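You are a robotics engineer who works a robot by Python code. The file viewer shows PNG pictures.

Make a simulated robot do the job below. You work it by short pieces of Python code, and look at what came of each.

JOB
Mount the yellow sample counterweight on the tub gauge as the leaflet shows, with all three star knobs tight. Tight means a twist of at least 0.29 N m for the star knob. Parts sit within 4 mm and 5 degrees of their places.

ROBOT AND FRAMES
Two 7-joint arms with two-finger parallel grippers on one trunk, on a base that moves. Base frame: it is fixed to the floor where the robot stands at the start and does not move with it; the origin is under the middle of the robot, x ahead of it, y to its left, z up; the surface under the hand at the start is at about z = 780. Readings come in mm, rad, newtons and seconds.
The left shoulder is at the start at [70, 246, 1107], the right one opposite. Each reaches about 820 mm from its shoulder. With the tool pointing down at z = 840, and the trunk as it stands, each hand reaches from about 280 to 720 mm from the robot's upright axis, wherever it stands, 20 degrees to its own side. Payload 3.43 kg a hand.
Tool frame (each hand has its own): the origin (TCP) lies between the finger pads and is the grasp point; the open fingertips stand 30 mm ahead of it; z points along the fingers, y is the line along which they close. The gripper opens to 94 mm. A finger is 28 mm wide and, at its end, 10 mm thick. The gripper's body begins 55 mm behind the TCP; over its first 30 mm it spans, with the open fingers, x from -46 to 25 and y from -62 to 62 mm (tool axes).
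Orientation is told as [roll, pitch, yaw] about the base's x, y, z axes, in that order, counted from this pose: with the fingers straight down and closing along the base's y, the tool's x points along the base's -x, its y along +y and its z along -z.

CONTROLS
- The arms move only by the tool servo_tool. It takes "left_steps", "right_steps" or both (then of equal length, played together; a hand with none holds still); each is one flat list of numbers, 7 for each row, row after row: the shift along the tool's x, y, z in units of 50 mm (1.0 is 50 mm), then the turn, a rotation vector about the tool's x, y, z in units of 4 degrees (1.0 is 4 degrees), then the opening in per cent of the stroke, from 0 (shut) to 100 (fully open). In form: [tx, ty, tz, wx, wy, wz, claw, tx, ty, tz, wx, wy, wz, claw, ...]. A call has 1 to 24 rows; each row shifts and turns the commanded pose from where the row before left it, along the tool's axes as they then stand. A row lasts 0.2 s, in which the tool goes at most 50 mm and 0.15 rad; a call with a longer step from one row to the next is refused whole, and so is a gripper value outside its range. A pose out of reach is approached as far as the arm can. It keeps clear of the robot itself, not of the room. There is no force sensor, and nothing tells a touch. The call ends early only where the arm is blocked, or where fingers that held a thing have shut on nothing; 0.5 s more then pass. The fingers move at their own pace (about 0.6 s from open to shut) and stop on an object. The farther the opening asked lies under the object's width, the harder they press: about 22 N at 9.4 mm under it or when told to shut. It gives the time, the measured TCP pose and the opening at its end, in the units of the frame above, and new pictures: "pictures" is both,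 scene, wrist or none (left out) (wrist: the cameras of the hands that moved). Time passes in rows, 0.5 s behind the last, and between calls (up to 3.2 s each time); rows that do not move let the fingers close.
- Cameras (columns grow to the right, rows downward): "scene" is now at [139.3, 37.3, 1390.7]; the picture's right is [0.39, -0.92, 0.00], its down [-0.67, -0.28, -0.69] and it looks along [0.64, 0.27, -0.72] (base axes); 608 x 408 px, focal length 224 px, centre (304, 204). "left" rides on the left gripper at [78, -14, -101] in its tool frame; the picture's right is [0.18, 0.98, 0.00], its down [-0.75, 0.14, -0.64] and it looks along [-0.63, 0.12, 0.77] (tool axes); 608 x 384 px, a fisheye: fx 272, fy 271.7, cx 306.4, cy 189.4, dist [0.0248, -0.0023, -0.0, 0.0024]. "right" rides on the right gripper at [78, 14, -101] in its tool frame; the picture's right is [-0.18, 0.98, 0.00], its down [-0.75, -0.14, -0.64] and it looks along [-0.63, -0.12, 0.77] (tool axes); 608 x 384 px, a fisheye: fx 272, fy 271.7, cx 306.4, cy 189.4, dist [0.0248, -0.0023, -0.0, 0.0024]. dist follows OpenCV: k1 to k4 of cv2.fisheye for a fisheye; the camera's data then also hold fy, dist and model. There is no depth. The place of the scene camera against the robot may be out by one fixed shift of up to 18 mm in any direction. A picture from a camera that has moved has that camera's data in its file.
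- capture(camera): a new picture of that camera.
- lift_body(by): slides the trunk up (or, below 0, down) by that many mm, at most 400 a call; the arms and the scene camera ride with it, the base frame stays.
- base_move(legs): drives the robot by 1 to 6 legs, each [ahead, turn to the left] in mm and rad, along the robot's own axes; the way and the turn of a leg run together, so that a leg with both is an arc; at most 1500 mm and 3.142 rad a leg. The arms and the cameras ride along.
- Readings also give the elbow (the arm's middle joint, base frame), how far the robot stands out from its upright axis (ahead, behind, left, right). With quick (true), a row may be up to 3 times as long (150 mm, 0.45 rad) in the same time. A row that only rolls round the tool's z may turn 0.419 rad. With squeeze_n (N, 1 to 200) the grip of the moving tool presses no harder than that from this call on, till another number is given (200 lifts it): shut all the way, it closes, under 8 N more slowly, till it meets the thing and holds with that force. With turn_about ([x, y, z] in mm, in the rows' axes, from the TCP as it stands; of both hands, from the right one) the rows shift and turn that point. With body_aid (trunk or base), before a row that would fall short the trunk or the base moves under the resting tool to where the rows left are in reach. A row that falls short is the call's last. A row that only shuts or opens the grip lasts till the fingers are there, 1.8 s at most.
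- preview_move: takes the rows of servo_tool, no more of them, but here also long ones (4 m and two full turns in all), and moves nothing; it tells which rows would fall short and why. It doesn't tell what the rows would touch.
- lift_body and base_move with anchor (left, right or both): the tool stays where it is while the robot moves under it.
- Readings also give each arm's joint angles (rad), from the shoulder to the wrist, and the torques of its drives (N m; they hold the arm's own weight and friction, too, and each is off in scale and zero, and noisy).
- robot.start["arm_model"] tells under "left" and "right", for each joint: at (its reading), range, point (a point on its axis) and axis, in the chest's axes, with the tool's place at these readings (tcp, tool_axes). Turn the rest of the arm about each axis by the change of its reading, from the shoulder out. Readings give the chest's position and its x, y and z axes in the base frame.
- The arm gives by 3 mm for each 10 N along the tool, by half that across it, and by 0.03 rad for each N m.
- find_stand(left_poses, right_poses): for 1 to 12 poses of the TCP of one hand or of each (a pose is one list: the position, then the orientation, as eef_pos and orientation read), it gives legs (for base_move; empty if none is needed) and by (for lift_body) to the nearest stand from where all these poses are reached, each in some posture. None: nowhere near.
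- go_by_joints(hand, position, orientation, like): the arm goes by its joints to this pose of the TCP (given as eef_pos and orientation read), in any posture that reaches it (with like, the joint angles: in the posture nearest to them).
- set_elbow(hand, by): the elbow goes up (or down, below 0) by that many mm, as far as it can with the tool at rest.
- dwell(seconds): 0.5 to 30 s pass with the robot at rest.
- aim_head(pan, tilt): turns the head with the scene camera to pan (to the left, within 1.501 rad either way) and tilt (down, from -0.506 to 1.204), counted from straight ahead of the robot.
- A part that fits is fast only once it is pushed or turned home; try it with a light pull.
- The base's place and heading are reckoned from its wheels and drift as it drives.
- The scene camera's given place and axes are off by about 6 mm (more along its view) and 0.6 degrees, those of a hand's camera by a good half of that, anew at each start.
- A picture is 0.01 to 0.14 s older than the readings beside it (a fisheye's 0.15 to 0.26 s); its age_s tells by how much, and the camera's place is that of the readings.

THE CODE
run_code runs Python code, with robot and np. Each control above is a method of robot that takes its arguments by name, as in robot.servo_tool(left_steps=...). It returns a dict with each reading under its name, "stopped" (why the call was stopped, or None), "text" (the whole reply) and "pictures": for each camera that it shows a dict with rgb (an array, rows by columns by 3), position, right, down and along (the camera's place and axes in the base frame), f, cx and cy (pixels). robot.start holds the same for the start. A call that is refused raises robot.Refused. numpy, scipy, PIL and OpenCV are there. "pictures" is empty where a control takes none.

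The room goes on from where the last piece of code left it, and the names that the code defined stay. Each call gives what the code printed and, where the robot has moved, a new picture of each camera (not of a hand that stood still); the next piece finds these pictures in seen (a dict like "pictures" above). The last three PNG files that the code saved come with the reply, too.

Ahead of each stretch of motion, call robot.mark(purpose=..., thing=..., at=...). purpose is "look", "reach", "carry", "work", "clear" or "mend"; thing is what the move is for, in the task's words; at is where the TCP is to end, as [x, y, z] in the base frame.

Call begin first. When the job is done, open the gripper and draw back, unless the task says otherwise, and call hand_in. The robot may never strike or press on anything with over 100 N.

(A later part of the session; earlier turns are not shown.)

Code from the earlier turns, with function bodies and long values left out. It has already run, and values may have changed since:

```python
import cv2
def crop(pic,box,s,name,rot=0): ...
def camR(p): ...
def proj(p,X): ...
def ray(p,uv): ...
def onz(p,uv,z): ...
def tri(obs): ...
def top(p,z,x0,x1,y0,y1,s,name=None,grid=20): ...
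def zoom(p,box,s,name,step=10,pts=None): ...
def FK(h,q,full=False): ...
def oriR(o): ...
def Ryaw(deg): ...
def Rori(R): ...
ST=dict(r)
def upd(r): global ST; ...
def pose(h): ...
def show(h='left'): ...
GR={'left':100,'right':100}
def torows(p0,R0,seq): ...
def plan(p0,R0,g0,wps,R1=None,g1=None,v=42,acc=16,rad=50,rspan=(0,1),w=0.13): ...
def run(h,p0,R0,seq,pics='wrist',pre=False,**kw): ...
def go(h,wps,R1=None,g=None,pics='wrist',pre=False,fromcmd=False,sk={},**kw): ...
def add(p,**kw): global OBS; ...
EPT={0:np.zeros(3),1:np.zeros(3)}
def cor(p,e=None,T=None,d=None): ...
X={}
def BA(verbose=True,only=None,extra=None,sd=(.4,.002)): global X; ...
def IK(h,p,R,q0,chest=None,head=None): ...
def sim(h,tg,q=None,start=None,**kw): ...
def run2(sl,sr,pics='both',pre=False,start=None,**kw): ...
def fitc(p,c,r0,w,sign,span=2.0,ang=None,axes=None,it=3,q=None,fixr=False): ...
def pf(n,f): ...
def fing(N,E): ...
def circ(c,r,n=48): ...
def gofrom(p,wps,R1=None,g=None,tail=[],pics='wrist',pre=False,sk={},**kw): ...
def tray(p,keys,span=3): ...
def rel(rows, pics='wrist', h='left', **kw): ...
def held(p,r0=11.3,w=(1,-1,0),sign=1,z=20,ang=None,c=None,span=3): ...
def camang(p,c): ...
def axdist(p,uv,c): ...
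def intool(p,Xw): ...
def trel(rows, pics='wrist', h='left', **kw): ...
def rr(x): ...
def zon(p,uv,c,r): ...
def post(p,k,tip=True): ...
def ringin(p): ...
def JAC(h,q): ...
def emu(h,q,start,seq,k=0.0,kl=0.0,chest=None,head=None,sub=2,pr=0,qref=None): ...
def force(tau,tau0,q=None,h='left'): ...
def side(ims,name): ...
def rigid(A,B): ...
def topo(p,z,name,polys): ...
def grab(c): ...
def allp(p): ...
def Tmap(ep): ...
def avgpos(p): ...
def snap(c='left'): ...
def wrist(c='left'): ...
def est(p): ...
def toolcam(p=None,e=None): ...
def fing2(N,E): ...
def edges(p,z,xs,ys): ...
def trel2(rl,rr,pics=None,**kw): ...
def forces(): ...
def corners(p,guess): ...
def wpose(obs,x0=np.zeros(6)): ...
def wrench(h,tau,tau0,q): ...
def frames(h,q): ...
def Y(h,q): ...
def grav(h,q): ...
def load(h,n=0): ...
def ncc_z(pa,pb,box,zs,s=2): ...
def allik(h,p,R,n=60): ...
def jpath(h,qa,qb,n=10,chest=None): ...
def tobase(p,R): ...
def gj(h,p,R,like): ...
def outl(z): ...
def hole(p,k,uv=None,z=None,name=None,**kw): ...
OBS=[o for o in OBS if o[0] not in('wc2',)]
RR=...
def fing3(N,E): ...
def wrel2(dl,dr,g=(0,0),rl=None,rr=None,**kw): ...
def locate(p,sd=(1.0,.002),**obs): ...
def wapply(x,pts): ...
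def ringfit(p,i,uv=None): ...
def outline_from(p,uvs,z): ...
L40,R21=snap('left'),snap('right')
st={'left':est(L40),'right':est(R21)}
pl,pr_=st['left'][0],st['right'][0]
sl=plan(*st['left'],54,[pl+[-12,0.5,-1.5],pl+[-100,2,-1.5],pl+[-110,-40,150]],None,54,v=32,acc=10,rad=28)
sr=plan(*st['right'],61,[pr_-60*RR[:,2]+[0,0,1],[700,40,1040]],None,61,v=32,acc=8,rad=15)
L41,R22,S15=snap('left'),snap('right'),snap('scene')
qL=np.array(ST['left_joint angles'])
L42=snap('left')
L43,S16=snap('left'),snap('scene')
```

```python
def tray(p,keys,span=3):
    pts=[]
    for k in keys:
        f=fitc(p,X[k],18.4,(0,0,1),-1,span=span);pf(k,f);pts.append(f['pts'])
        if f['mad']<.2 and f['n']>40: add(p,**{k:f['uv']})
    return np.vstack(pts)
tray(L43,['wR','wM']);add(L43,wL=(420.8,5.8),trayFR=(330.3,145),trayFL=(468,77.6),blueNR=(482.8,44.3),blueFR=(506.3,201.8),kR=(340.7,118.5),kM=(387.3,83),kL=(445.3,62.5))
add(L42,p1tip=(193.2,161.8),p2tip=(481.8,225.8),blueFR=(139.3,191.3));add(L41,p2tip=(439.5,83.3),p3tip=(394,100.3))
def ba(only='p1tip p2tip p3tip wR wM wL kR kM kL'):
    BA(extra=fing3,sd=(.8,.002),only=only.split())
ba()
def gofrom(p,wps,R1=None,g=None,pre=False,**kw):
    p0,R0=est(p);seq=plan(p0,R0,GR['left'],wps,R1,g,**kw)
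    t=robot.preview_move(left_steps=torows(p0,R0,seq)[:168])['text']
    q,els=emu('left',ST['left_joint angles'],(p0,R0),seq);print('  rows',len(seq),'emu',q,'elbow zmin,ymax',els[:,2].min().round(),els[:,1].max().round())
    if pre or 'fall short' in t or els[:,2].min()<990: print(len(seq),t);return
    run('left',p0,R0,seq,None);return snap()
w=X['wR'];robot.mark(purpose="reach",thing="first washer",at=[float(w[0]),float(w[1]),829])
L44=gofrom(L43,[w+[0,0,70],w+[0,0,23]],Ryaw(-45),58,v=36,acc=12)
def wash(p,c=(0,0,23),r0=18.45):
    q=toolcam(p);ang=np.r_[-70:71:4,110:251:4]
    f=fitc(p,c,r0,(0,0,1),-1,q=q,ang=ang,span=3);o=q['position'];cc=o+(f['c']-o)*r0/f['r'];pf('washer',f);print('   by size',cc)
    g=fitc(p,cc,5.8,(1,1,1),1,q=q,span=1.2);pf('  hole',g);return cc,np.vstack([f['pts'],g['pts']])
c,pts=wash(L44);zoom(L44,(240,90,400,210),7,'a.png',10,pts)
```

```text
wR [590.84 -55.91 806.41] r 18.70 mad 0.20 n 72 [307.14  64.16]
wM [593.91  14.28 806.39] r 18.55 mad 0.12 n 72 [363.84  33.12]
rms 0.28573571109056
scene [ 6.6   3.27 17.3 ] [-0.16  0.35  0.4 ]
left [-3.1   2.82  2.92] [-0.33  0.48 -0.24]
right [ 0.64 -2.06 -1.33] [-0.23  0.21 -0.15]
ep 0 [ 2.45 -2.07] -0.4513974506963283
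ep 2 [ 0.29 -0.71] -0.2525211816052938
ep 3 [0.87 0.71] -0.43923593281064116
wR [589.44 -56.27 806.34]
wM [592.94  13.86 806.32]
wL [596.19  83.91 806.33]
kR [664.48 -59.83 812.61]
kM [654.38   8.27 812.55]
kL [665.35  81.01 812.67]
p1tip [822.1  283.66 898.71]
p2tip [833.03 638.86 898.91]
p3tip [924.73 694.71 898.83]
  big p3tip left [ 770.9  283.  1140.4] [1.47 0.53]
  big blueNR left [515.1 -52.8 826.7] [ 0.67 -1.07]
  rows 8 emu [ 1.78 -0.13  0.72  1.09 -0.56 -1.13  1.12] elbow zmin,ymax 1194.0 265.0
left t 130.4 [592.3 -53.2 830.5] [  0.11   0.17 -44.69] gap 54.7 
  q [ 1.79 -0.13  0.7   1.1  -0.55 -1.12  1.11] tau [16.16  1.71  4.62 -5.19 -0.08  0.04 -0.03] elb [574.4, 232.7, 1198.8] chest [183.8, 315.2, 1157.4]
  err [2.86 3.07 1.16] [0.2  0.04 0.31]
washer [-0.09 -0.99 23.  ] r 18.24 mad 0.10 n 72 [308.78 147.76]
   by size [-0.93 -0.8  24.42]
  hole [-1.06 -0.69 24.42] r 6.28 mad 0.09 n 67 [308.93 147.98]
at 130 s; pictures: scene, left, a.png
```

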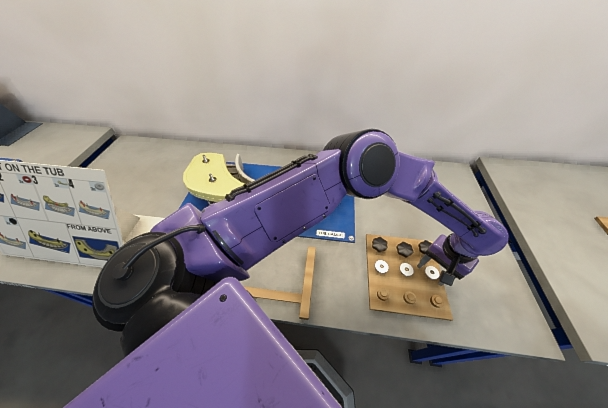

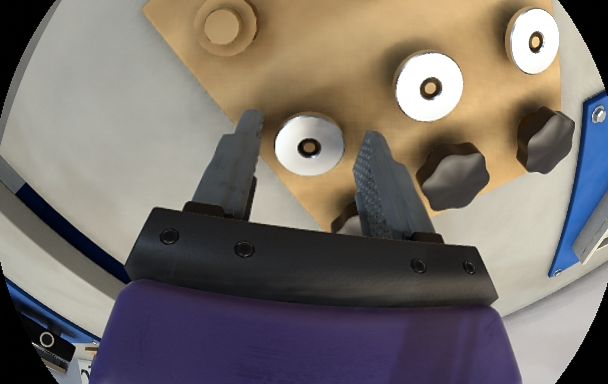

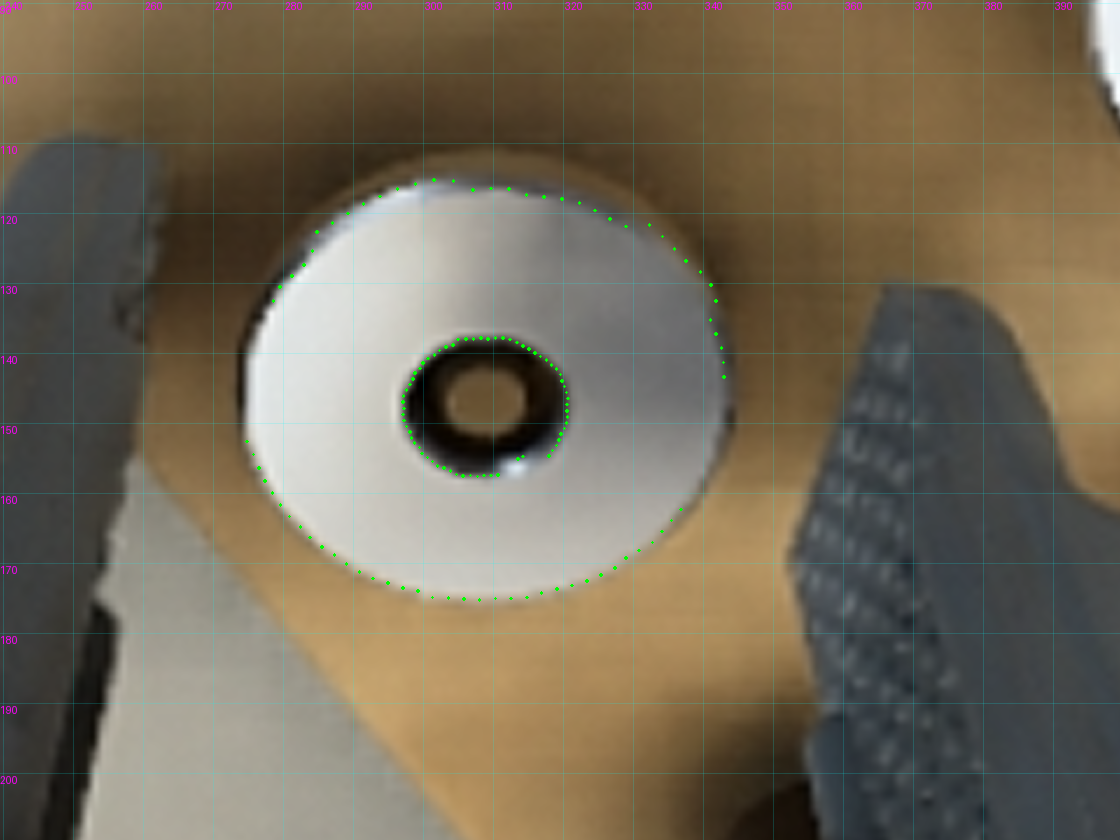

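```python
tray(L44,['wR','wM','wL']);ba('p1tip wR');print('in tool',intool(L44,X['wR']))
w0=intool(L44,X['wR']);q=toolcam(L44)
print('top radius',fitc(L44,w0,18.4,(0,0,1),-1,q=q)['r'],'bottom',[ (dz,fitc(L44,w0+[0,0,dz],19,(1,1,0),-1,q=q,ang=np.arange(-40,41,4),fixr=True,span=1.5)['c']) for dz in (5,6)])
robot.mark(purpose="reach",thing="first washer",at=[590,-56,828])
trel([(-0.3,-0.8,float(np.clip(w0[2]-22,-2,3)),0,0,0,50),(0,0,0,0,0,0,50),(0,0,0,0,0,0,0)],pics=None)
L45=snap();c,pts=wash(L45);tray(L45,['wM','wL']);locate(L45,**{k:uv for k,p,uv in OBS if p is L45})
if 33<ST['left_finger_gap']<40:
    t=est(L45)[0];s=X['p1tip']
    robot.mark(purpose="carry",thing="first washer",at=[float(s[0]),float(s[1]),906])
    L46=gofrom(L45,[[t[0],t[1],900],[720,120,965],[s[0],s[1],965],s+[0,0,35]],Ryaw(-30),rad=45)
    c,pts=wash(L46)
    zoom(L46,(240,70,400,200),7,'a.png',10,np.vstack([pts,proj(cor(L46),np.vstack([circ(s,4.9,16),circ([s[0],s[1],875],13.4,32)]))]))
```

```text
wR [590.47 -56.57 806.34] r 18.31 mad 0.10 n 72 [308.79 147.76]
wM [594.    13.78 806.32] r 18.37 mad 0.10 n 72 [430.55  88.34]
wL [597.45  84.21 806.33] r 18.32 mad 0.08 n 68 [536.38  41.87]
rms 0.28410201643300675
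scene [ 6.59  3.27 17.29] [-0.16  0.35  0.4 ]
left [-3.1   2.78  2.92] [-0.34  0.48 -0.24]
right [ 0.64 -2.06 -1.34] [-0.23  0.21 -0.15]
ep 0 [ 2.44 -2.06] -0.45092856471228987
ep 2 [ 0.29 -0.73] -0.25396575889756046
ep 3 [0.27 0.65] -0.4155631314596141
wR [589.42 -56.26 806.44]
p1tip [822.07 283.65 898.73]
  big p3tip left [ 770.9  283.  1140.4] [1.47 0.53]
  big blueNR left [515.1 -52.8 826.7] [ 0.67 -1.08]
in tool [-0.34 -1.16 23.26]
top radius 18.24984049759502 bottom [(5, array([-0.22, -0.99, 28.26])), (6, array([-0.63, -0.86, 29.26]))]
left t 131.8 [591.1 -53.7 828.2] [  0.23   0.23 -44.69] gap 36.9 
  q [ 1.78 -0.13  0.7   1.09 -0.54 -1.12  1.11] tau [16.29  1.71  4.71 -4.72 -0.03  0.07 -0.01] elb [576.6, 227.7, 1192.3] chest [183.8, 315.2, 1157.4]
washer [-0.44  0.39 23.  ] r 19.02 mad 0.10 n 68 [311.25 148.77]
   by size [ 1.76 -0.13 19.33]
  hole [ 1.08 -0.   19.33] r 6.12 mad 0.09 n 64 [311.23 149.91]
wM [592.89  14.84 806.41] r 18.37 mad 0.10 n 72 [435.38  89.8 ]
wL [596.5   85.43 806.43] r 18.38 mad 0.10 n 67 [540.72  43.35]
loc left [ 0.29 -0.82 -0.58] [-0.04  0.    0.03] [ 0.1  0.2 -0.2 -0.2]
  rows 15 emu [ 2.41  0.88  0.31  1.69 -0.73 -1.22  0.85] elbow zmin,ymax 1201.0 528.0
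left t 136.1 [821.2 289.3 933.5] [ -0.11  -0.06 -29.45] gap 36.9 
  q [ 2.42  0.91  0.32  1.7  -0.75 -1.23  0.88] tau [12.45 -6.34  6.87 -3.82  0.    0.05  0.03] elb [650.5, 533.8, 1279.2] chest [184.1, 315.3, 1157.0]
  err [-0.87  5.65 -0.23] [-0.13  0.01  0.55]
washer [-0.01  0.41 23.  ] r 18.58 mad 0.49 n 51 [311.51 148.17]
   by size [ 0.5   0.28 22.14]
  hole [-0.78  0.02 22.14] r 5.98 mad 0.12 n 51 [310.54 150.11]
at 136 s; pictures: scene, left, a.png
```

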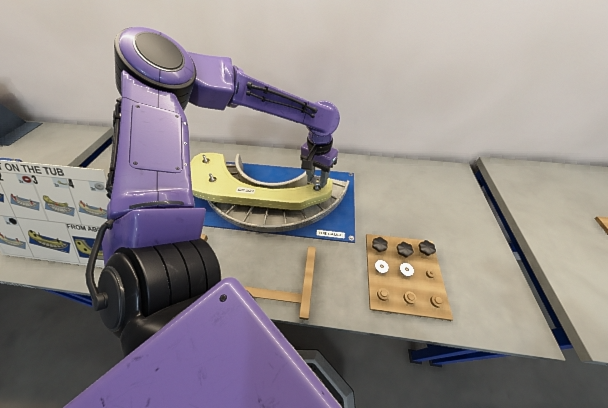

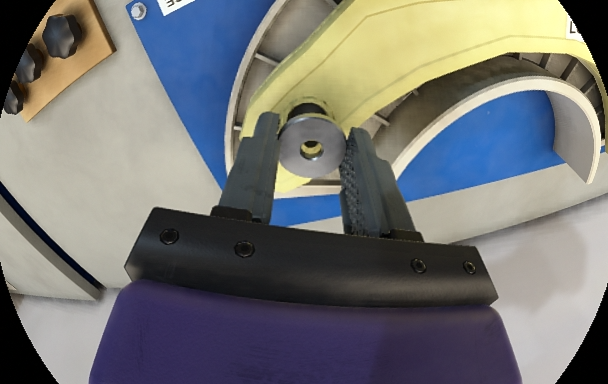

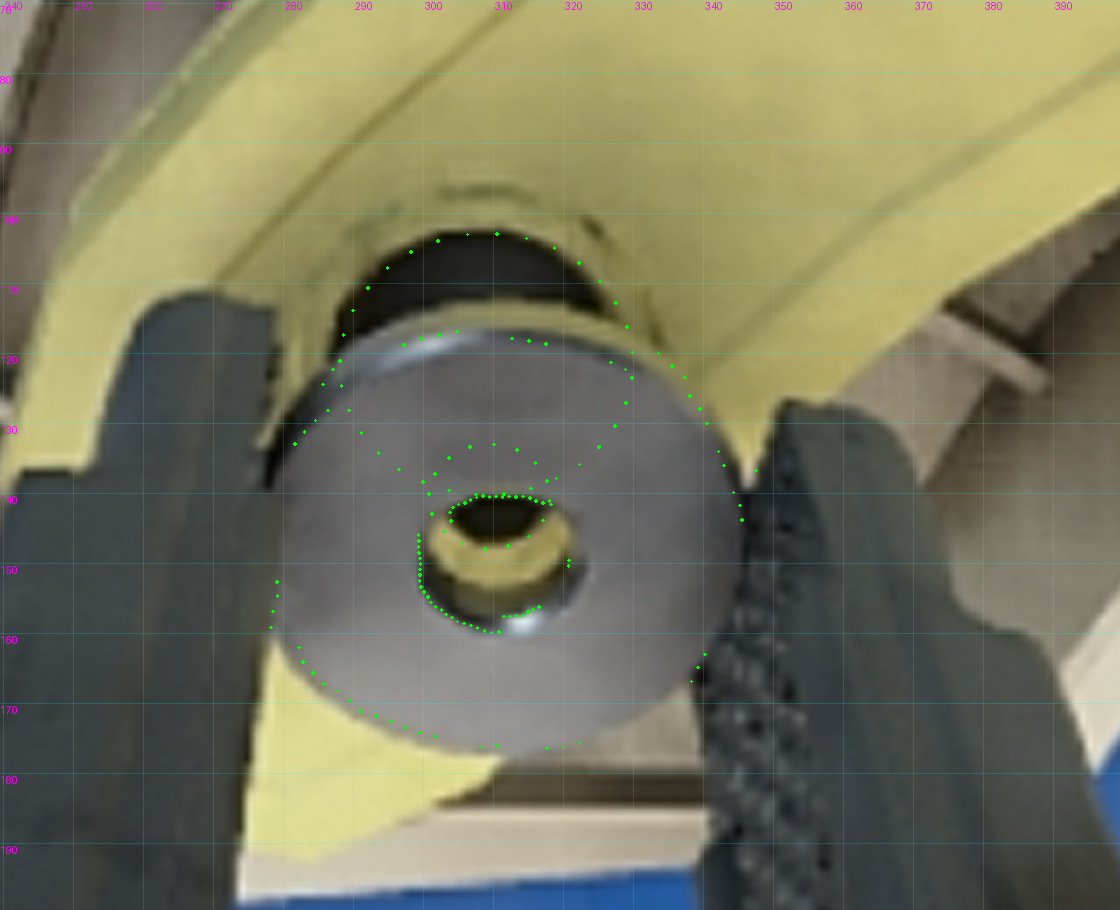

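```python
zw=intool(L45,X['wR'])[2];print('washer top z in tool',zw,intool(L45,X['wR']))
def washin(p,zw):
    q=toolcam(p)
    a=fitc(p,[0,0,zw],18.4,(0,0,1),-1,q=q,ang=np.arange(120,241,4),fixr=True,span=2.5);pf('far edge',a);return a['c']
wc=washin(L45,zw)
def tipfit(p,k,w=(1,1,-1),sign=1,uv=None,half=60):
    c=X[k] if uv is None else onz(cor(p),uv,X[k][2]);a=camang(p,c)
    h=fitc(p,c,4.4,w,sign,ang=a+180+np.arange(-half,half+1,4),fixr=True,span=1.5);pf('tip',h);return h
h=tipfit(L46,'p1tip')
side([zoom(L46,(0,0,150,140),5,None,10,allp(L46)),zoom(L46,(290,130,330,170),16,None,10,h['pts'])],'a.png')
print('stud in tool',intool(L46,h['c']))
```

```text
washer top z in tool 21.18131988250115 [ 0.08  0.84 21.18]
far edge [ 0.35 -0.08 21.18] r 18.40 mad 0.10 n 31 [310.81 149.26]
tip [822.23 284.04 898.73] r 4.40 mad 0.09 n 31 [310.16 140.6 ]
stud in tool [-1.98  0.44 34.2 ]
at 136 s; pictures: a.png
```

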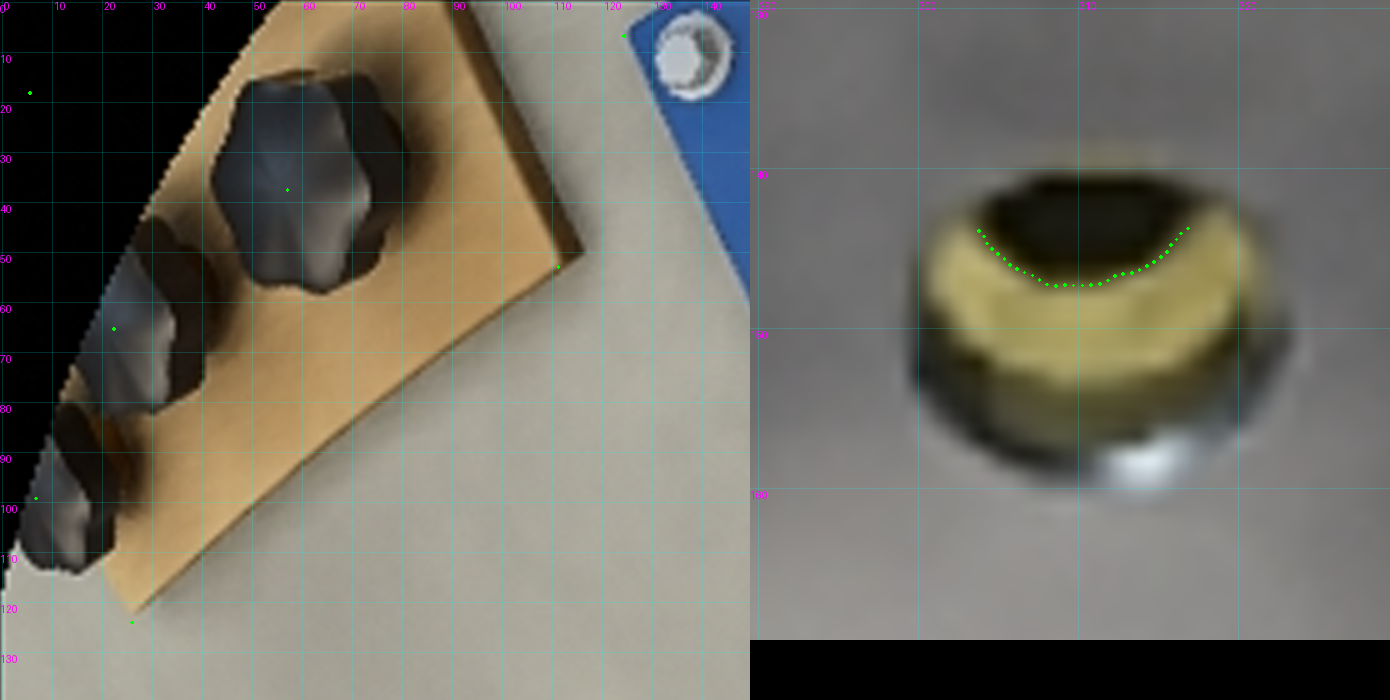

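```python
add(L46,p1tip=h['uv'],trayFL=(111.8,52.3),trayFR=(26.8,122.3),blueNR=(125,7),kL=(57,36.3));ba('p1tip')
s=intool(L46,X['p1tip']);print('stud',s,'washer',wc,np.degrees(Rori(est(L46)[1])))
robot.mark(purpose="carry",thing="first washer",at=[822,284,906])
trel([(s[0]-wc[0],s[1]-wc[1],s[2]-(zw+5.5)-2.5,0,0,0,0)],pics=None)
L47=snap();h=tipfit(L47,'p1tip');print('stud in tool',intool(L47,h['c']))
def track(pa,pb,keys=None,win=11):
    ob=[(k,uv) for k,p,uv in OBS if p is pa and (keys is None or k in keys)]
    A,B=[cv2.cvtColor(p['rgb'],cv2.COLOR_RGB2GRAY) for p in (pa,pb)]
    p0=np.float32([uv for k,uv in ob]).reshape(-1,1,2);g=np.float32([uv+proj(cor(pb),X[k])-proj(cor(pa),X[k]) for k,uv in ob]).reshape(-1,1,2)
    p1,ok,_=cv2.calcOpticalFlowPyrLK(A,B,p0,g,winSize=(win,win),maxLevel=1,flags=cv2.OPTFLOW_USE_INITIAL_FLOW)
    return {k:uv for (k,_),uv,o in zip(ob,p1.reshape(-1,2),ok.ravel()) if o}
o=track(L46,L47,['trayFL','trayFR','blueNR','kL'],15);locate(L47,p1tip=h['uv'],**o);print('stud',intool(L47,X['p1tip']))
zoom(L47,(270,100,350,185),10,'a.png',10,h['pts'])
```

```text
rms 0.2859472618127268
scene [ 6.55  3.26 17.27] [-0.16  0.35  0.39]
left [-2.99  2.79  2.88] [-0.34  0.46 -0.25]
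right [ 0.64 -2.04 -1.35] [-0.23  0.21 -0.15]
ep 0 [ 2.45 -2.05] -0.4488243670719387
ep 2 [ 0.31 -0.72] -0.2524462605938013
ep 3 [-0.03 -0.22] -0.3456568732453885
p1tip [822.12 283.72 898.75]
  big p3tip left [ 770.9  283.  1140.4] [1.49 0.53]
stud [-2.11  0.46 34.39] washer [ 0.35 -0.08 21.18] [ -0.2   -0.11 -29.74]
left t 136.9 [823.7 287.  928.5] [ -0.11  -0.06 -29.45] gap 36.9 
  q [ 2.4   0.9   0.32  1.68 -0.75 -1.22  0.87] tau [12.18 -6.42  6.41 -4.25 -0.1   0.07  0.01] elb [652.6, 531.0, 1278.8] chest [184.1, 315.3, 1157.0]
tip [822.9  283.45 898.75] r 4.40 mad 0.02 n 31 [310.53 139.68]
stud in tool [ 1.16 -0.3  29.44]
loc left [-0.4   0.52 -0.57] [-0.27 -0.07  0.04] [-0.4 -0.1  0.3 -0.4 -1.7  1.7  0.4 -0.9  1.3  0.3]
stud [ 1.47 -0.6  28.86]
at 137 s; pictures: scene, left, a.png
```

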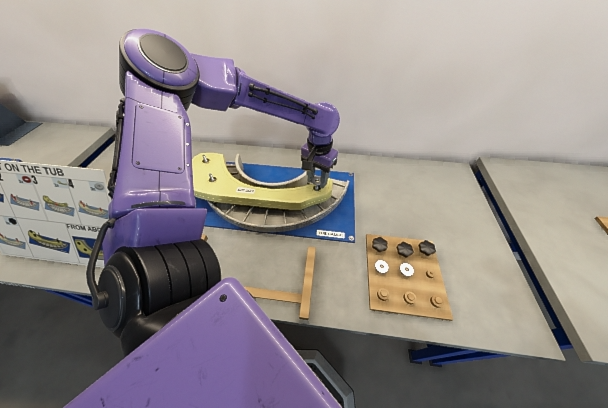

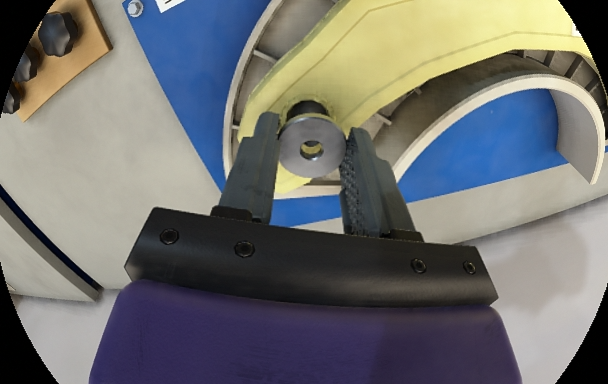

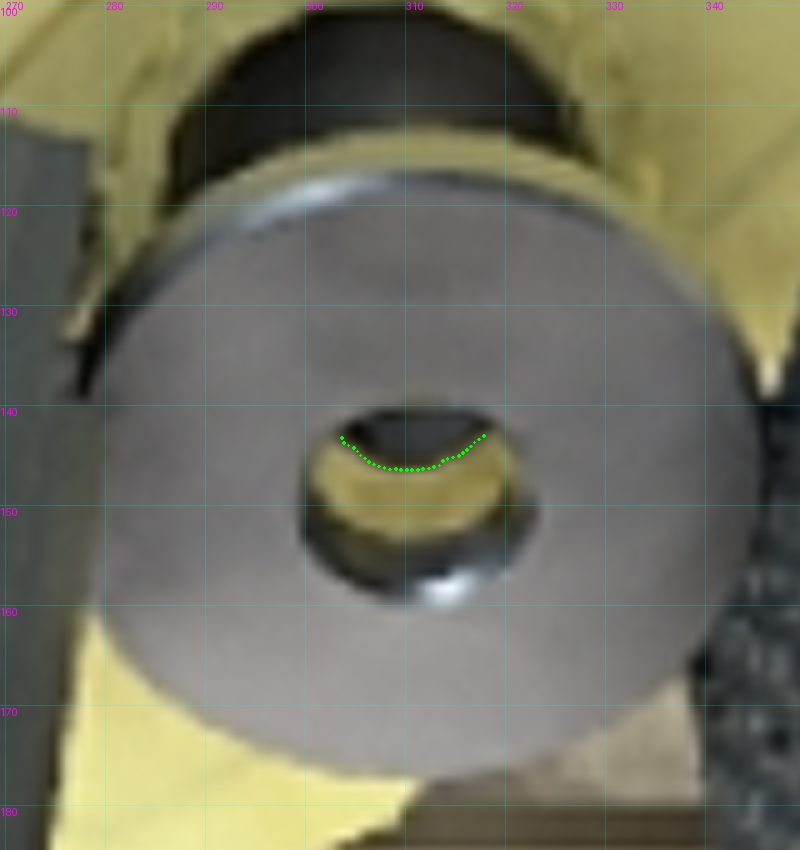

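```python
def lower_washer(p,zw,wc,dx,dy,dz_tip,name,k):
    s=X[k];robot.mark(purpose="carry",thing=name,at=[float(s[0]),float(s[1]),907])
    d1=dz_tip-zw+1
    trel([(dx,dy,0.3,0,0,0,0),(0,0,(d1-.3)/2,0,0,0,0),(0,0,(d1-.3)/2,0,0,0,0)],pics=None);F=load('left')['left'];a=snap();c=washin(a,zw)
    ims=[zoom(a,(260,90,360,200),6,None,10)];b=None
    if np.linalg.norm(c-wc)<0.6 and np.linalg.norm(F[:2])<3 and F[2]<4.5:
        rest=dz_tip+23.7-30-d1-2.5
        trel([(0,0,rest*u,0,0,0,0) for u in (.35,.4,.25)],pics=None);load('left');b=snap();c=washin(b,zw);ims.append(zoom(b,(260,90,360,200),6,None,10))
    side(ims,'a.png');return a,b
L48,L49=lower_washer(L47,zw,wc,0.7,-0.2,29.3,"first washer",'p1tip')
```

```text
left t 137.9 [823.  286.7 919.6] [ -0.11  -0.06 -29.34] gap 36.9 
  q [ 2.38  0.9   0.32  1.68 -0.76 -1.19  0.86] tau [11.97 -6.15  6.77 -4.    0.04 -0.01 -0.01] elb [655.7, 527.6, 1272.2] chest [184.1, 315.4, 1157.0]
  load left [-2.1   2.34  1.06 -0.44 -0.45  0.02] dtau [-0.7  -0.19  0.36 -0.29  0.03 -0.02 -0.02]
far edge [ 1.04 -0.11 21.18] r 18.40 mad 0.18 n 27 [310.88 148.1 ]
at 138 s; pictures: scene, left, a.png
```

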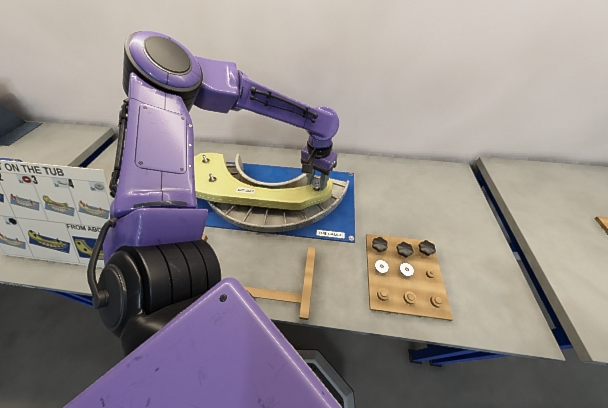

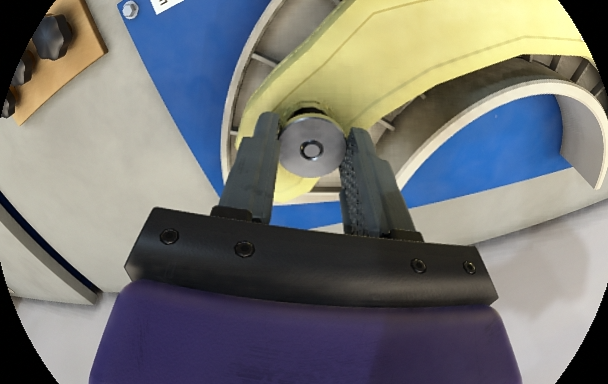

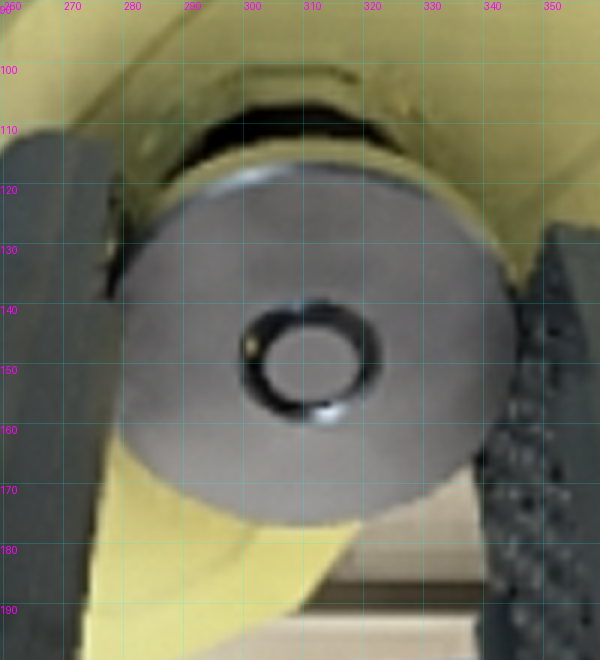

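```python
robot.mark(purpose="carry",thing="first washer",at=[822,284,907])
trel([(0,0.1,6,0,0,0,0),(0,0,6.5,0,0,0,0),(0,0,0,0,0,0,0)],pics=None);load('left')
robot.mark(purpose="clear",thing="first washer",at=[822,284,907])
trel([(0,0,0,0,0,0,58)],pics=None);L49=snap()
f=fitc(L49,[822.1,283.7,880.5],18.4,(-1,-1,2),-1,span=3);pf('placed',f)
zoom(L49,(250,90,380,210),6,'a.png',10,f['pts'])
t=est(L49)[0];w=X['wM'];robot.mark(purpose="reach",thing="second washer",at=[float(w[0]),float(w[1]),828])
L50=gofrom(L49,[[t[0],t[1],965],[700,140,950],w+[0,0,95],w+[0,0,22]],Ryaw(-45),58,rad=35,rspan=(.15,.8))
c,pts=wash(L50)
```

```text
left t 138.6 [824.4 287.1 907.7] [ -0.11  -0.06 -29.45] gap 36.9 
  q [ 2.34  0.89  0.32  1.68 -0.78 -1.16  0.85] tau [12.58 -6.54  6.32 -3.76 -0.13  0.17 -0.05] elb [656.8, 523.7, 1270.4] chest [184.0, 315.3, 1157.0]
  load left [-1.44  2.31  1.81 -0.27 -0.03  0.06] dtau [-0.21 -0.82  0.02 -0.1  -0.14  0.16 -0.06]
left t 139.2 [824.5 287.  907.7] [ -0.11  -0.06 -29.45] gap 54.0 
  q [ 2.34  0.89  0.32  1.67 -0.78 -1.15  0.85] tau [12.42 -6.33  6.23 -3.36  0.02  0.06  0.  ] elb [656.8, 523.7, 1270.4] chest [183.9, 315.3, 1157.0]
placed [823.97 283.57 880.5 ] r 18.85 mad 0.10 n 69 [311.29 143.74]
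  rows 14 emu [ 1.92  0.04  0.67  1.47 -0.71 -0.95  1.18] elbow zmin,ymax 1235.0 528.0
left t 142.6 [593.2  17.4 828.7] [  0.11   0.17 -44.75] gap 54.0 
  q [ 1.93  0.05  0.67  1.48 -0.72 -0.95  1.19] tau [15.68  2.25  5.08 -3.92 -0.04  0.09  0.04] elb [608.2, 271.6, 1236.6] chest [183.9, 315.2, 1157.4]
  err [0.33 3.54 0.14] [0.2  0.04 0.25]
washer [-2.21  1.04 23.  ] r 18.37 mad 0.11 n 69 [311.73 151.81]
   by size [-2.52  1.12 23.5 ]
  hole [-2.56  1.15 23.5 ] r 6.27 mad 0.10 n 64 [311.77 151.88]
at 143 s; pictures: scene, left, a.png
```

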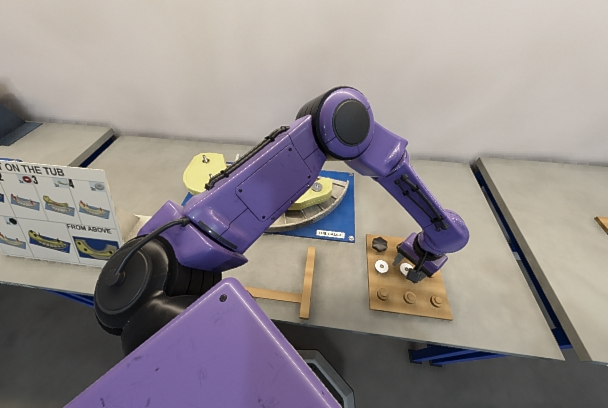

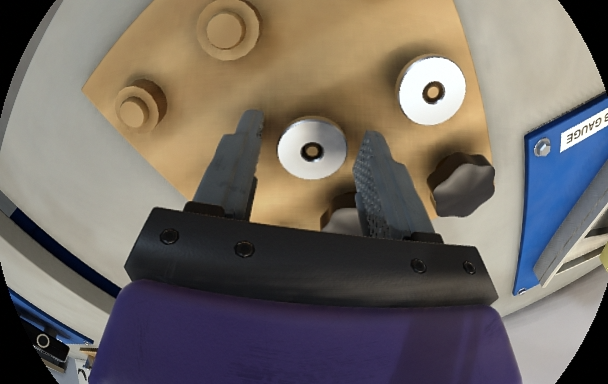

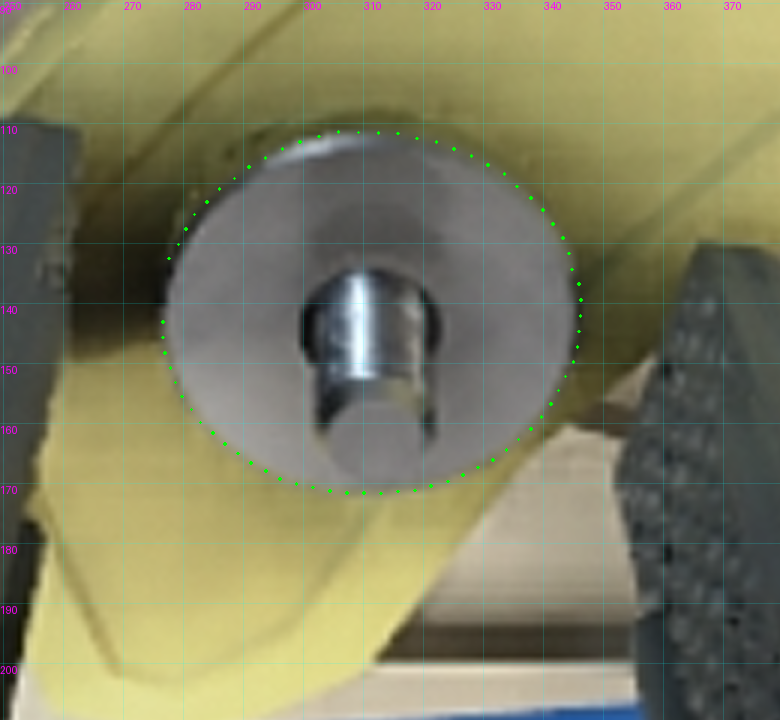

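```python
def trayloc(p,keys):
    tray(p,keys);locate(p,sd=(1.0,.002),**{k:uv for k,pp,uv in OBS if pp is p})
trayloc(L50,['wM','wL']);w0=intool(L50,X['wM']);print(w0)
robot.mark(purpose="reach",thing="second washer",at=[593,14,828])
trel([(w0[0],w0[1],float(np.clip(w0[2]-21.5,-2,3)),0,0,0,50),(0,0,0,0,0,0,50),(0,0,0,0,0,0,0)],pics=None)
L51=snap();c,pts=wash(L51);trayloc(L51,['wL']);zw=intool(L51,X['wM'])[2];print(zw);wc=washin(L51,zw)
t=est(L51)[0];s=X['p2tip']
wp=[[t[0],t[1],900],[770,230,960],[s[0],s[1],965],s+[0,0,32]]
_=emu('left',ST['left_joint angles'],est(L51),plan(*est(L51),0,wp,Ryaw(10),rad=50,v=46),pr=3)
```

```text
wM [593.07  13.97 806.56] r 18.25 mad 0.11 n 67 [311.68 151.8 ]
wL [596.32  84.08 806.59] r 18.29 mad 0.10 n 72 [433.34  92.43]
loc left [-0.13 -0.14 -0.08] [ 0.    0.   -0.01] [-0. -0.  0.  0.]
[-1.81  1.05 21.94]
left t 143.9 [594.6  16.4 829.1] [  0.23   0.29 -44.75] gap 37.0 
  q [ 1.92  0.05  0.68  1.47 -0.72 -0.96  1.19] tau [15.16  1.46  5.1  -4.24  0.04  0.01 -0.03] elb [610.1, 270.9, 1235.5] chest [183.8, 315.2, 1157.4]
washer [-0.1   0.25 23.  ] r 18.91 mad 0.10 n 71 [311.1  148.25]
   by size [ 1.67 -0.17 20.04]
  hole [ 1.02  0.02 20.04] r 6.12 mad 0.10 n 66 [311.21 149.37]
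wL [596.68  83.42 806.59] r 18.43 mad 0.08 n 72 [433.57  88.41]
loc left [-0.43  0.5  -0.11] [0.   0.   0.01] [ 0. -0.]
22.263861793282935
far edge [-0.11  0.1  22.26] r 18.40 mad 0.08 n 31 [310.84 148.96]
   [592.  14. 840.] [ 1.94  0.05  0.69  1.48 -0.69 -0.98  1.2 ] [ 605.  273. 1242.] 0.0
   [632.  62. 913.] [ 2.17  0.24  0.66  1.67 -0.62 -1.05  1.26] [ 620.  335. 1298.] 0.0
   [715. 163. 941.] [ 2.34  0.54  0.48  1.8  -0.65 -1.1   1.21] [ 639.  432. 1316.] 0.0
   [777. 277. 961.] [ 2.59  0.83  0.22  1.86 -0.69 -1.2   1.16] [ 631.  532. 1313.] 0.0
   [798. 409. 962.] [ 2.97  0.97 -0.32  1.95 -0.74 -1.23  1.06] [ 597.  608. 1306.] 59.4
   [818. 541. 964.] [ 2.97  0.68 -0.75  1.83 -0.3  -0.95  0.48] [ 569.  570. 1363.] 33.1
   [833. 639. 942.] [ 2.96  0.76 -0.94  1.63 -0.11 -0.94  0.26] [ 578.  589. 1344.] 0.0
   [833. 639. 931.] [ 2.94  0.78 -0.93  1.62 -0.12 -0.91  0.26] [ 582.  589. 1339.] 0.0
at 144 s; pictures: scene, left
```

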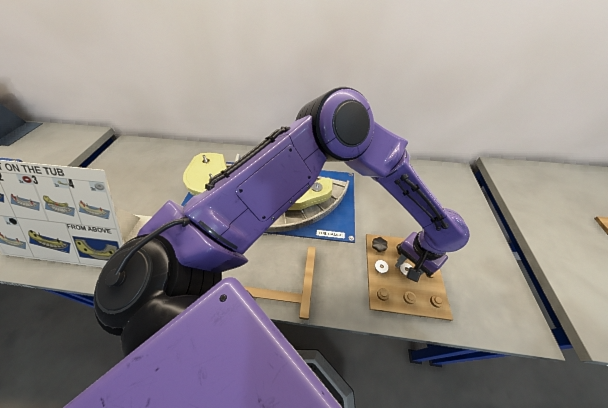

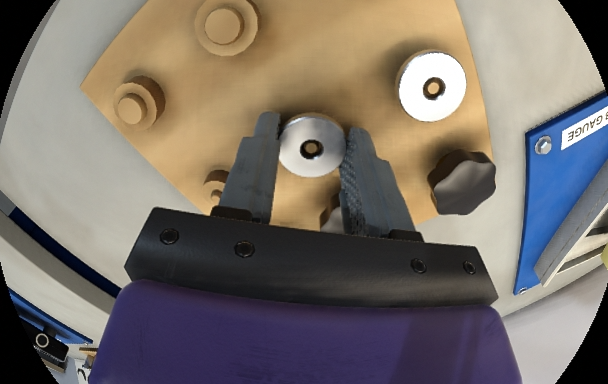

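```python
robot.mark(purpose="carry",thing="second washer",at=[float(s[0]),float(s[1]),908])
L52=gofrom(L51,[[t[0],t[1],900],[715,310,960],[s[0],s[1],968],s+[0,0,34]],Ryaw(10),rad=50,rspan=(.05,.95),v=46)
h=tipfit(L52,'p2tip');print('stud in tool',intool(L52,h['c']),intool(L52,s));c=washin(L52,zw)
zoom(L52,(250,80,380,195),7,'a.png',10,np.vstack([h['pts'],proj(cor(L52),np.vstack([circ(s,4.9,16),circ([s[0],s[1],875],13.4,32)]))]))
```

```text
rows 19 emu [ 2.93  0.77 -0.94  1.62 -0.1  -0.91  0.25] elbow zmin,ymax 1241.0 590.0
left t 148.3 [832.2 643.4 929.1] [-0.29  0.23 10.31] gap 37.0 
  q [ 2.68  0.66 -0.97  1.61  0.32 -0.88 -0.06] tau [  6.31 -12.57  -0.14  -6.57  -0.1   -0.01   0.06] elb [609.3, 533.1, 1342.0] chest [183.7, 315.3, 1157.5]
  err [-0.8   4.51 -3.85] [-0.32  0.18  0.31]
tip [832.87 637.57 898.95] r 4.40 mad 0.09 n 30 [308.3  139.19]
stud in tool [ 0.92 -1.43 30.21] [ 0.57 -0.15 30.2 ]
far edge [ 1.29 -0.11 22.26] r 18.40 mad 0.12 n 29 [310.98 146.69]
at 148 s; pictures: scene, left, a.png
```

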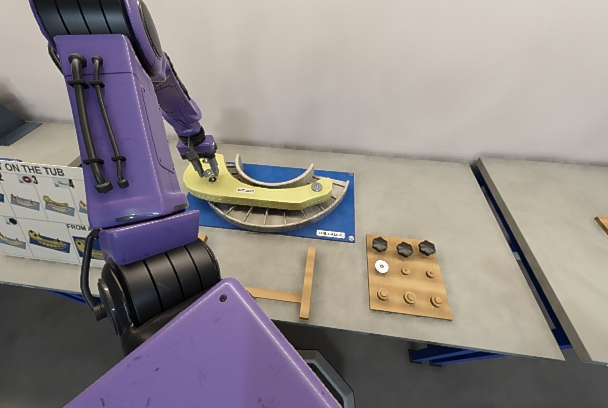

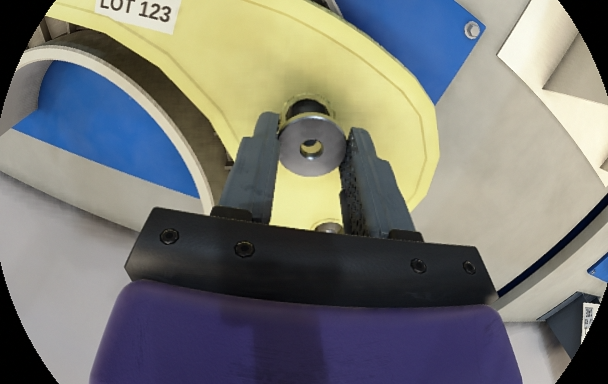

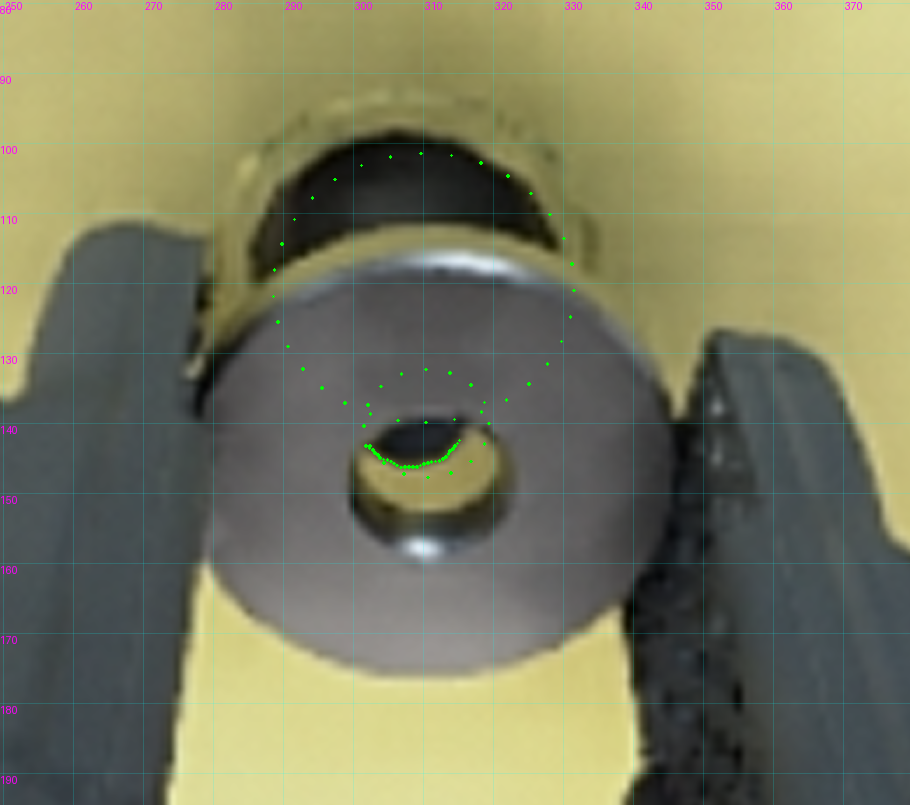

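```python
def center_on(k,wc,name,p,h,tol=0.7):
    for i in range(3):
        s=intool(p,h['c']);d=s-wc;print('  offset',d)
        if np.hypot(d[0],d[1])<tol or i==2: return p,s
        trel([(d[0],d[1],0.3,0,0,0,0)],pics=None);p=snap();h=tipfit(p,k,uv=proj(toolcam(p),[wc[0],wc[1],s[2]]))
robot.mark(purpose="carry",thing="second washer",at=[833,639,908])
L53,s=center_on('p2tip',wc,'second washer',L52,h)
zoom(L53,(270,100,350,185),8,'b.png',10)
if np.hypot(*(s-wc)[:2])<0.9:
    d1=s[2]-zw+1
    trel([((s[0]-wc[0])*.6,(s[1]-wc[1])*.8,1,0,0,0,0),(0,0,(d1-1)/2,0,0,0,0),(0,0,(d1-1)/2,0,0,0,0)],pics=None);load('left');L54=snap();zoom(L54,(260,90,360,200),6,'a.png',10)
```

```text
offset [ 1.03 -1.53  7.94]
left t 148.9 [831.1 642.6 928.6] [-0.29  0.34 10.31] gap 37.0 
  q [ 2.68  0.66 -0.97  1.61  0.32 -0.88 -0.05] tau [  6.17 -12.98  -0.3   -5.87  -0.03   0.09  -0.01] elb [609.3, 533.1, 1342.0] chest [183.9, 315.4, 1157.5]
tip [832.26 637.77 898.95] r 4.40 mad 0.10 n 31 [309.71 140.17]
  offset [ 0.65 -0.45  7.66]
left t 149.5 [830.9 641.  927.7] [-0.29  0.34 10.31] gap 37.0 
  q [ 2.68  0.65 -0.97  1.62  0.32 -0.87 -0.05] tau [  7.61 -13.12  -0.6   -5.93   0.     0.04   0.03] elb [609.5, 534.8, 1343.3] chest [184.0, 315.4, 1157.5]
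tip [832.28 637.83 898.95] r 4.40 mad 0.02 n 31 [312.63 142.52]
  offset [-0.17  1.22  6.69]
at 149 s; pictures: scene, b.png
```

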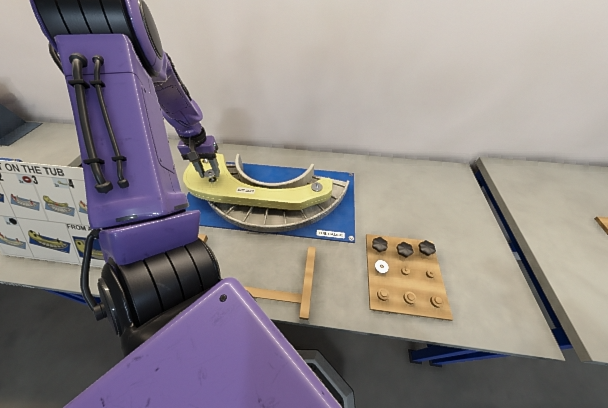

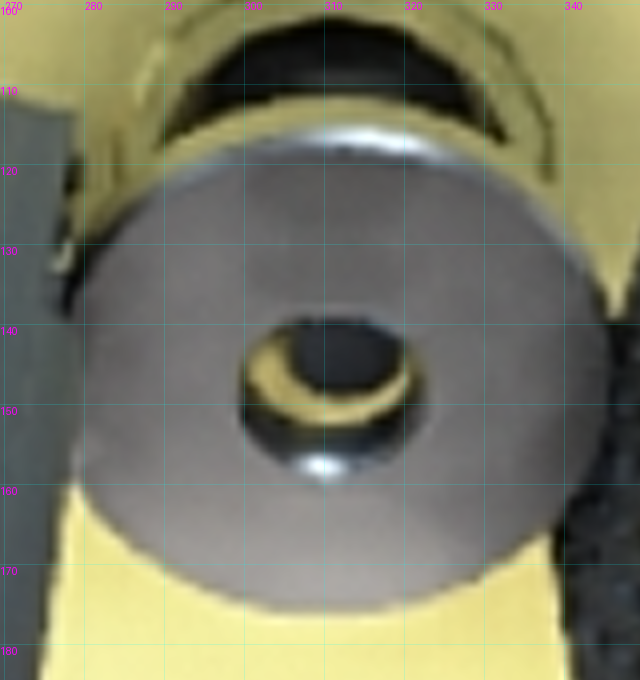

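```python
robot.mark(purpose="carry",thing="second washer",at=[833,639,908])
trel([(0,0.8,1,0,0,0,0),(0,0,3.5,0,0,0,0),(0,0,3.5,0,0,0,0)],pics=None);F=load('left')['left'];L54=snap();zoom(L54,(260,90,360,200),6,'a.png',10)
```

```text
left t 150.4 [832.  642.7 920.6] [-0.29  0.34 10.31] gap 37.0 
  q [ 2.67  0.67 -0.96  1.61  0.32 -0.86 -0.06] tau [  6.96 -12.23  -0.28  -6.39   0.     0.1    0.02] elb [610.3, 534.6, 1338.9] chest [183.8, 315.2, 1158.9]
  load left [-2.24  0.42  1.01 -0.13 -0.33 -0.  ] dtau [ 0.3   0.24  0.55 -0.37 -0.01  0.1   0.01]
at 150 s; pictures: scene, left, a.png
```

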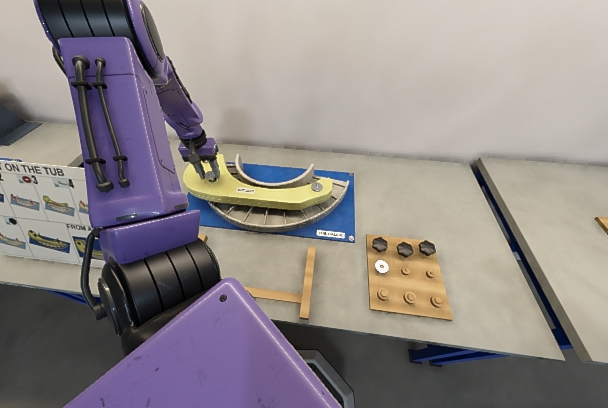

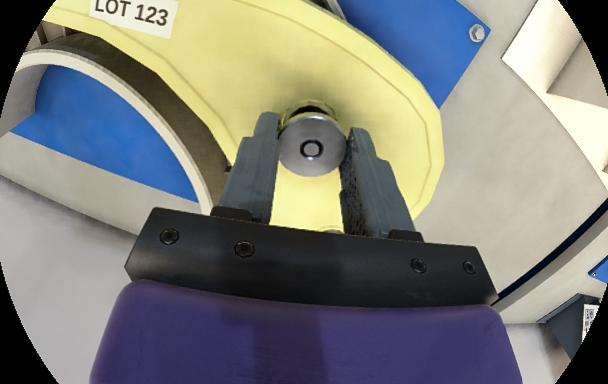

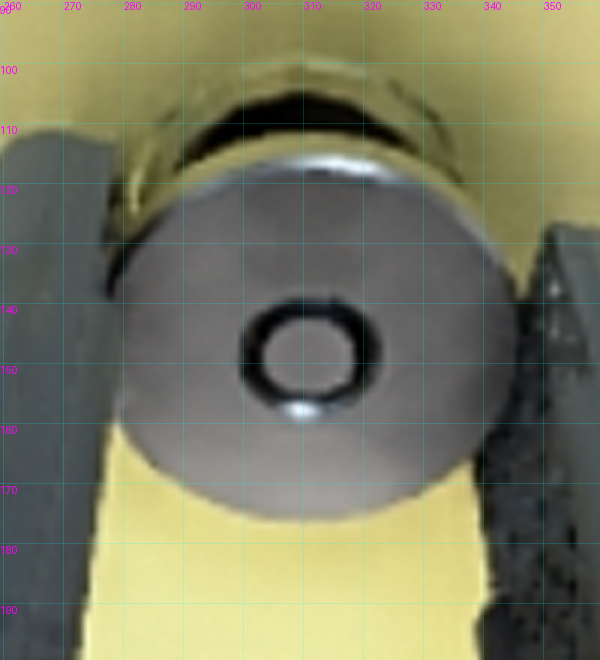

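```python
robot.mark(purpose="carry",thing="second washer",at=[833,639,908])
trel([(0,0,6.5,0,0,0,0),(0,0,6.5,0,0,0,0),(0,0,0,0,0,0,0)],pics=None);load('left')
robot.mark(purpose="clear",thing="second washer",at=[833,639,908])
trel([(0,0,0,0,0,0,58)],pics=None);L55=snap()
f=fitc(L55,[832.5,638.2,880.5],18.4,(-1,-1,2),-1,span=3);pf('placed',f)
zoom(L55,(250,90,380,210),6,'a.png',10,f['pts'])
t=est(L55)[0];w=X['wL']
if f['mad']<.2:
    robot.mark(purpose="reach",thing="third washer",at=[float(w[0]),float(w[1]),828])
    L56=gofrom(L55,[[t[0],t[1],960],[740,330,950],w+[0,0,100],w+[0,0,23]],Ryaw(-45),58,rad=32,rspan=(.1,.85),v=46)
    if L56: c,pts=wash(L56)
```

```text
left t 151.1 [830.3 643.9 907.8] [-0.4   0.34 10.49] gap 37.0 
  q [ 2.65  0.7  -0.95  1.6   0.31 -0.83 -0.07] tau [  6.48 -12.37   0.03  -6.33  -0.04   0.07  -0.01] elb [614.3, 538.8, 1333.2] chest [183.8, 315.3, 1158.9]
  load left [-3.2   0.9   1.72 -0.25 -0.53  0.03] dtau [-0.25  0.05  0.84 -0.42 -0.05  0.06 -0.02]
left t 151.6 [831.1 642.7 907.3] [-0.4   0.34 10.49] gap 54.2 
  q [ 2.65  0.7  -0.95  1.61  0.31 -0.83 -0.07] tau [  7.2  -13.19  -0.3   -5.43  -0.02  -0.04   0.02] elb [615.2, 537.3, 1330.1] chest [183.5, 315.2, 1158.9]
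placed [832.52 638.45 880.5 ] r 18.82 mad 0.12 n 72 [310.84 144.43]
  rows 19 emu [ 2.26 -0.39  0.17  1.76  0.38 -0.54  0.25] elbow zmin,ymax 1306.0 535.0
left t 156.0 [598.4  85.1 826.2] [  0.29  -0.17 -44.86] gap 54.2 
  q [ 2.23 -0.26  0.25  1.76  0.01 -0.51  0.52] tau [13.89  3.05  0.37 -4.3   0.03  0.1  -0.03] elb [522.8, 239.6, 1306.3] chest [183.6, 314.9, 1158.1]
  err [ 2.24  1.18 -3.39] [ 0.08 -0.32  0.14]
washer [-0.97  0.98 23.  ] r 19.26 mad 0.12 n 64 [312.1  149.96]
   by size [ 2.18  0.22 17.8 ]
  hole [ 1.47  0.27 17.8 ] r 6.12 mad 0.09 n 64 [311.91 151.14]
at 156 s; pictures: scene, left, a.png
```

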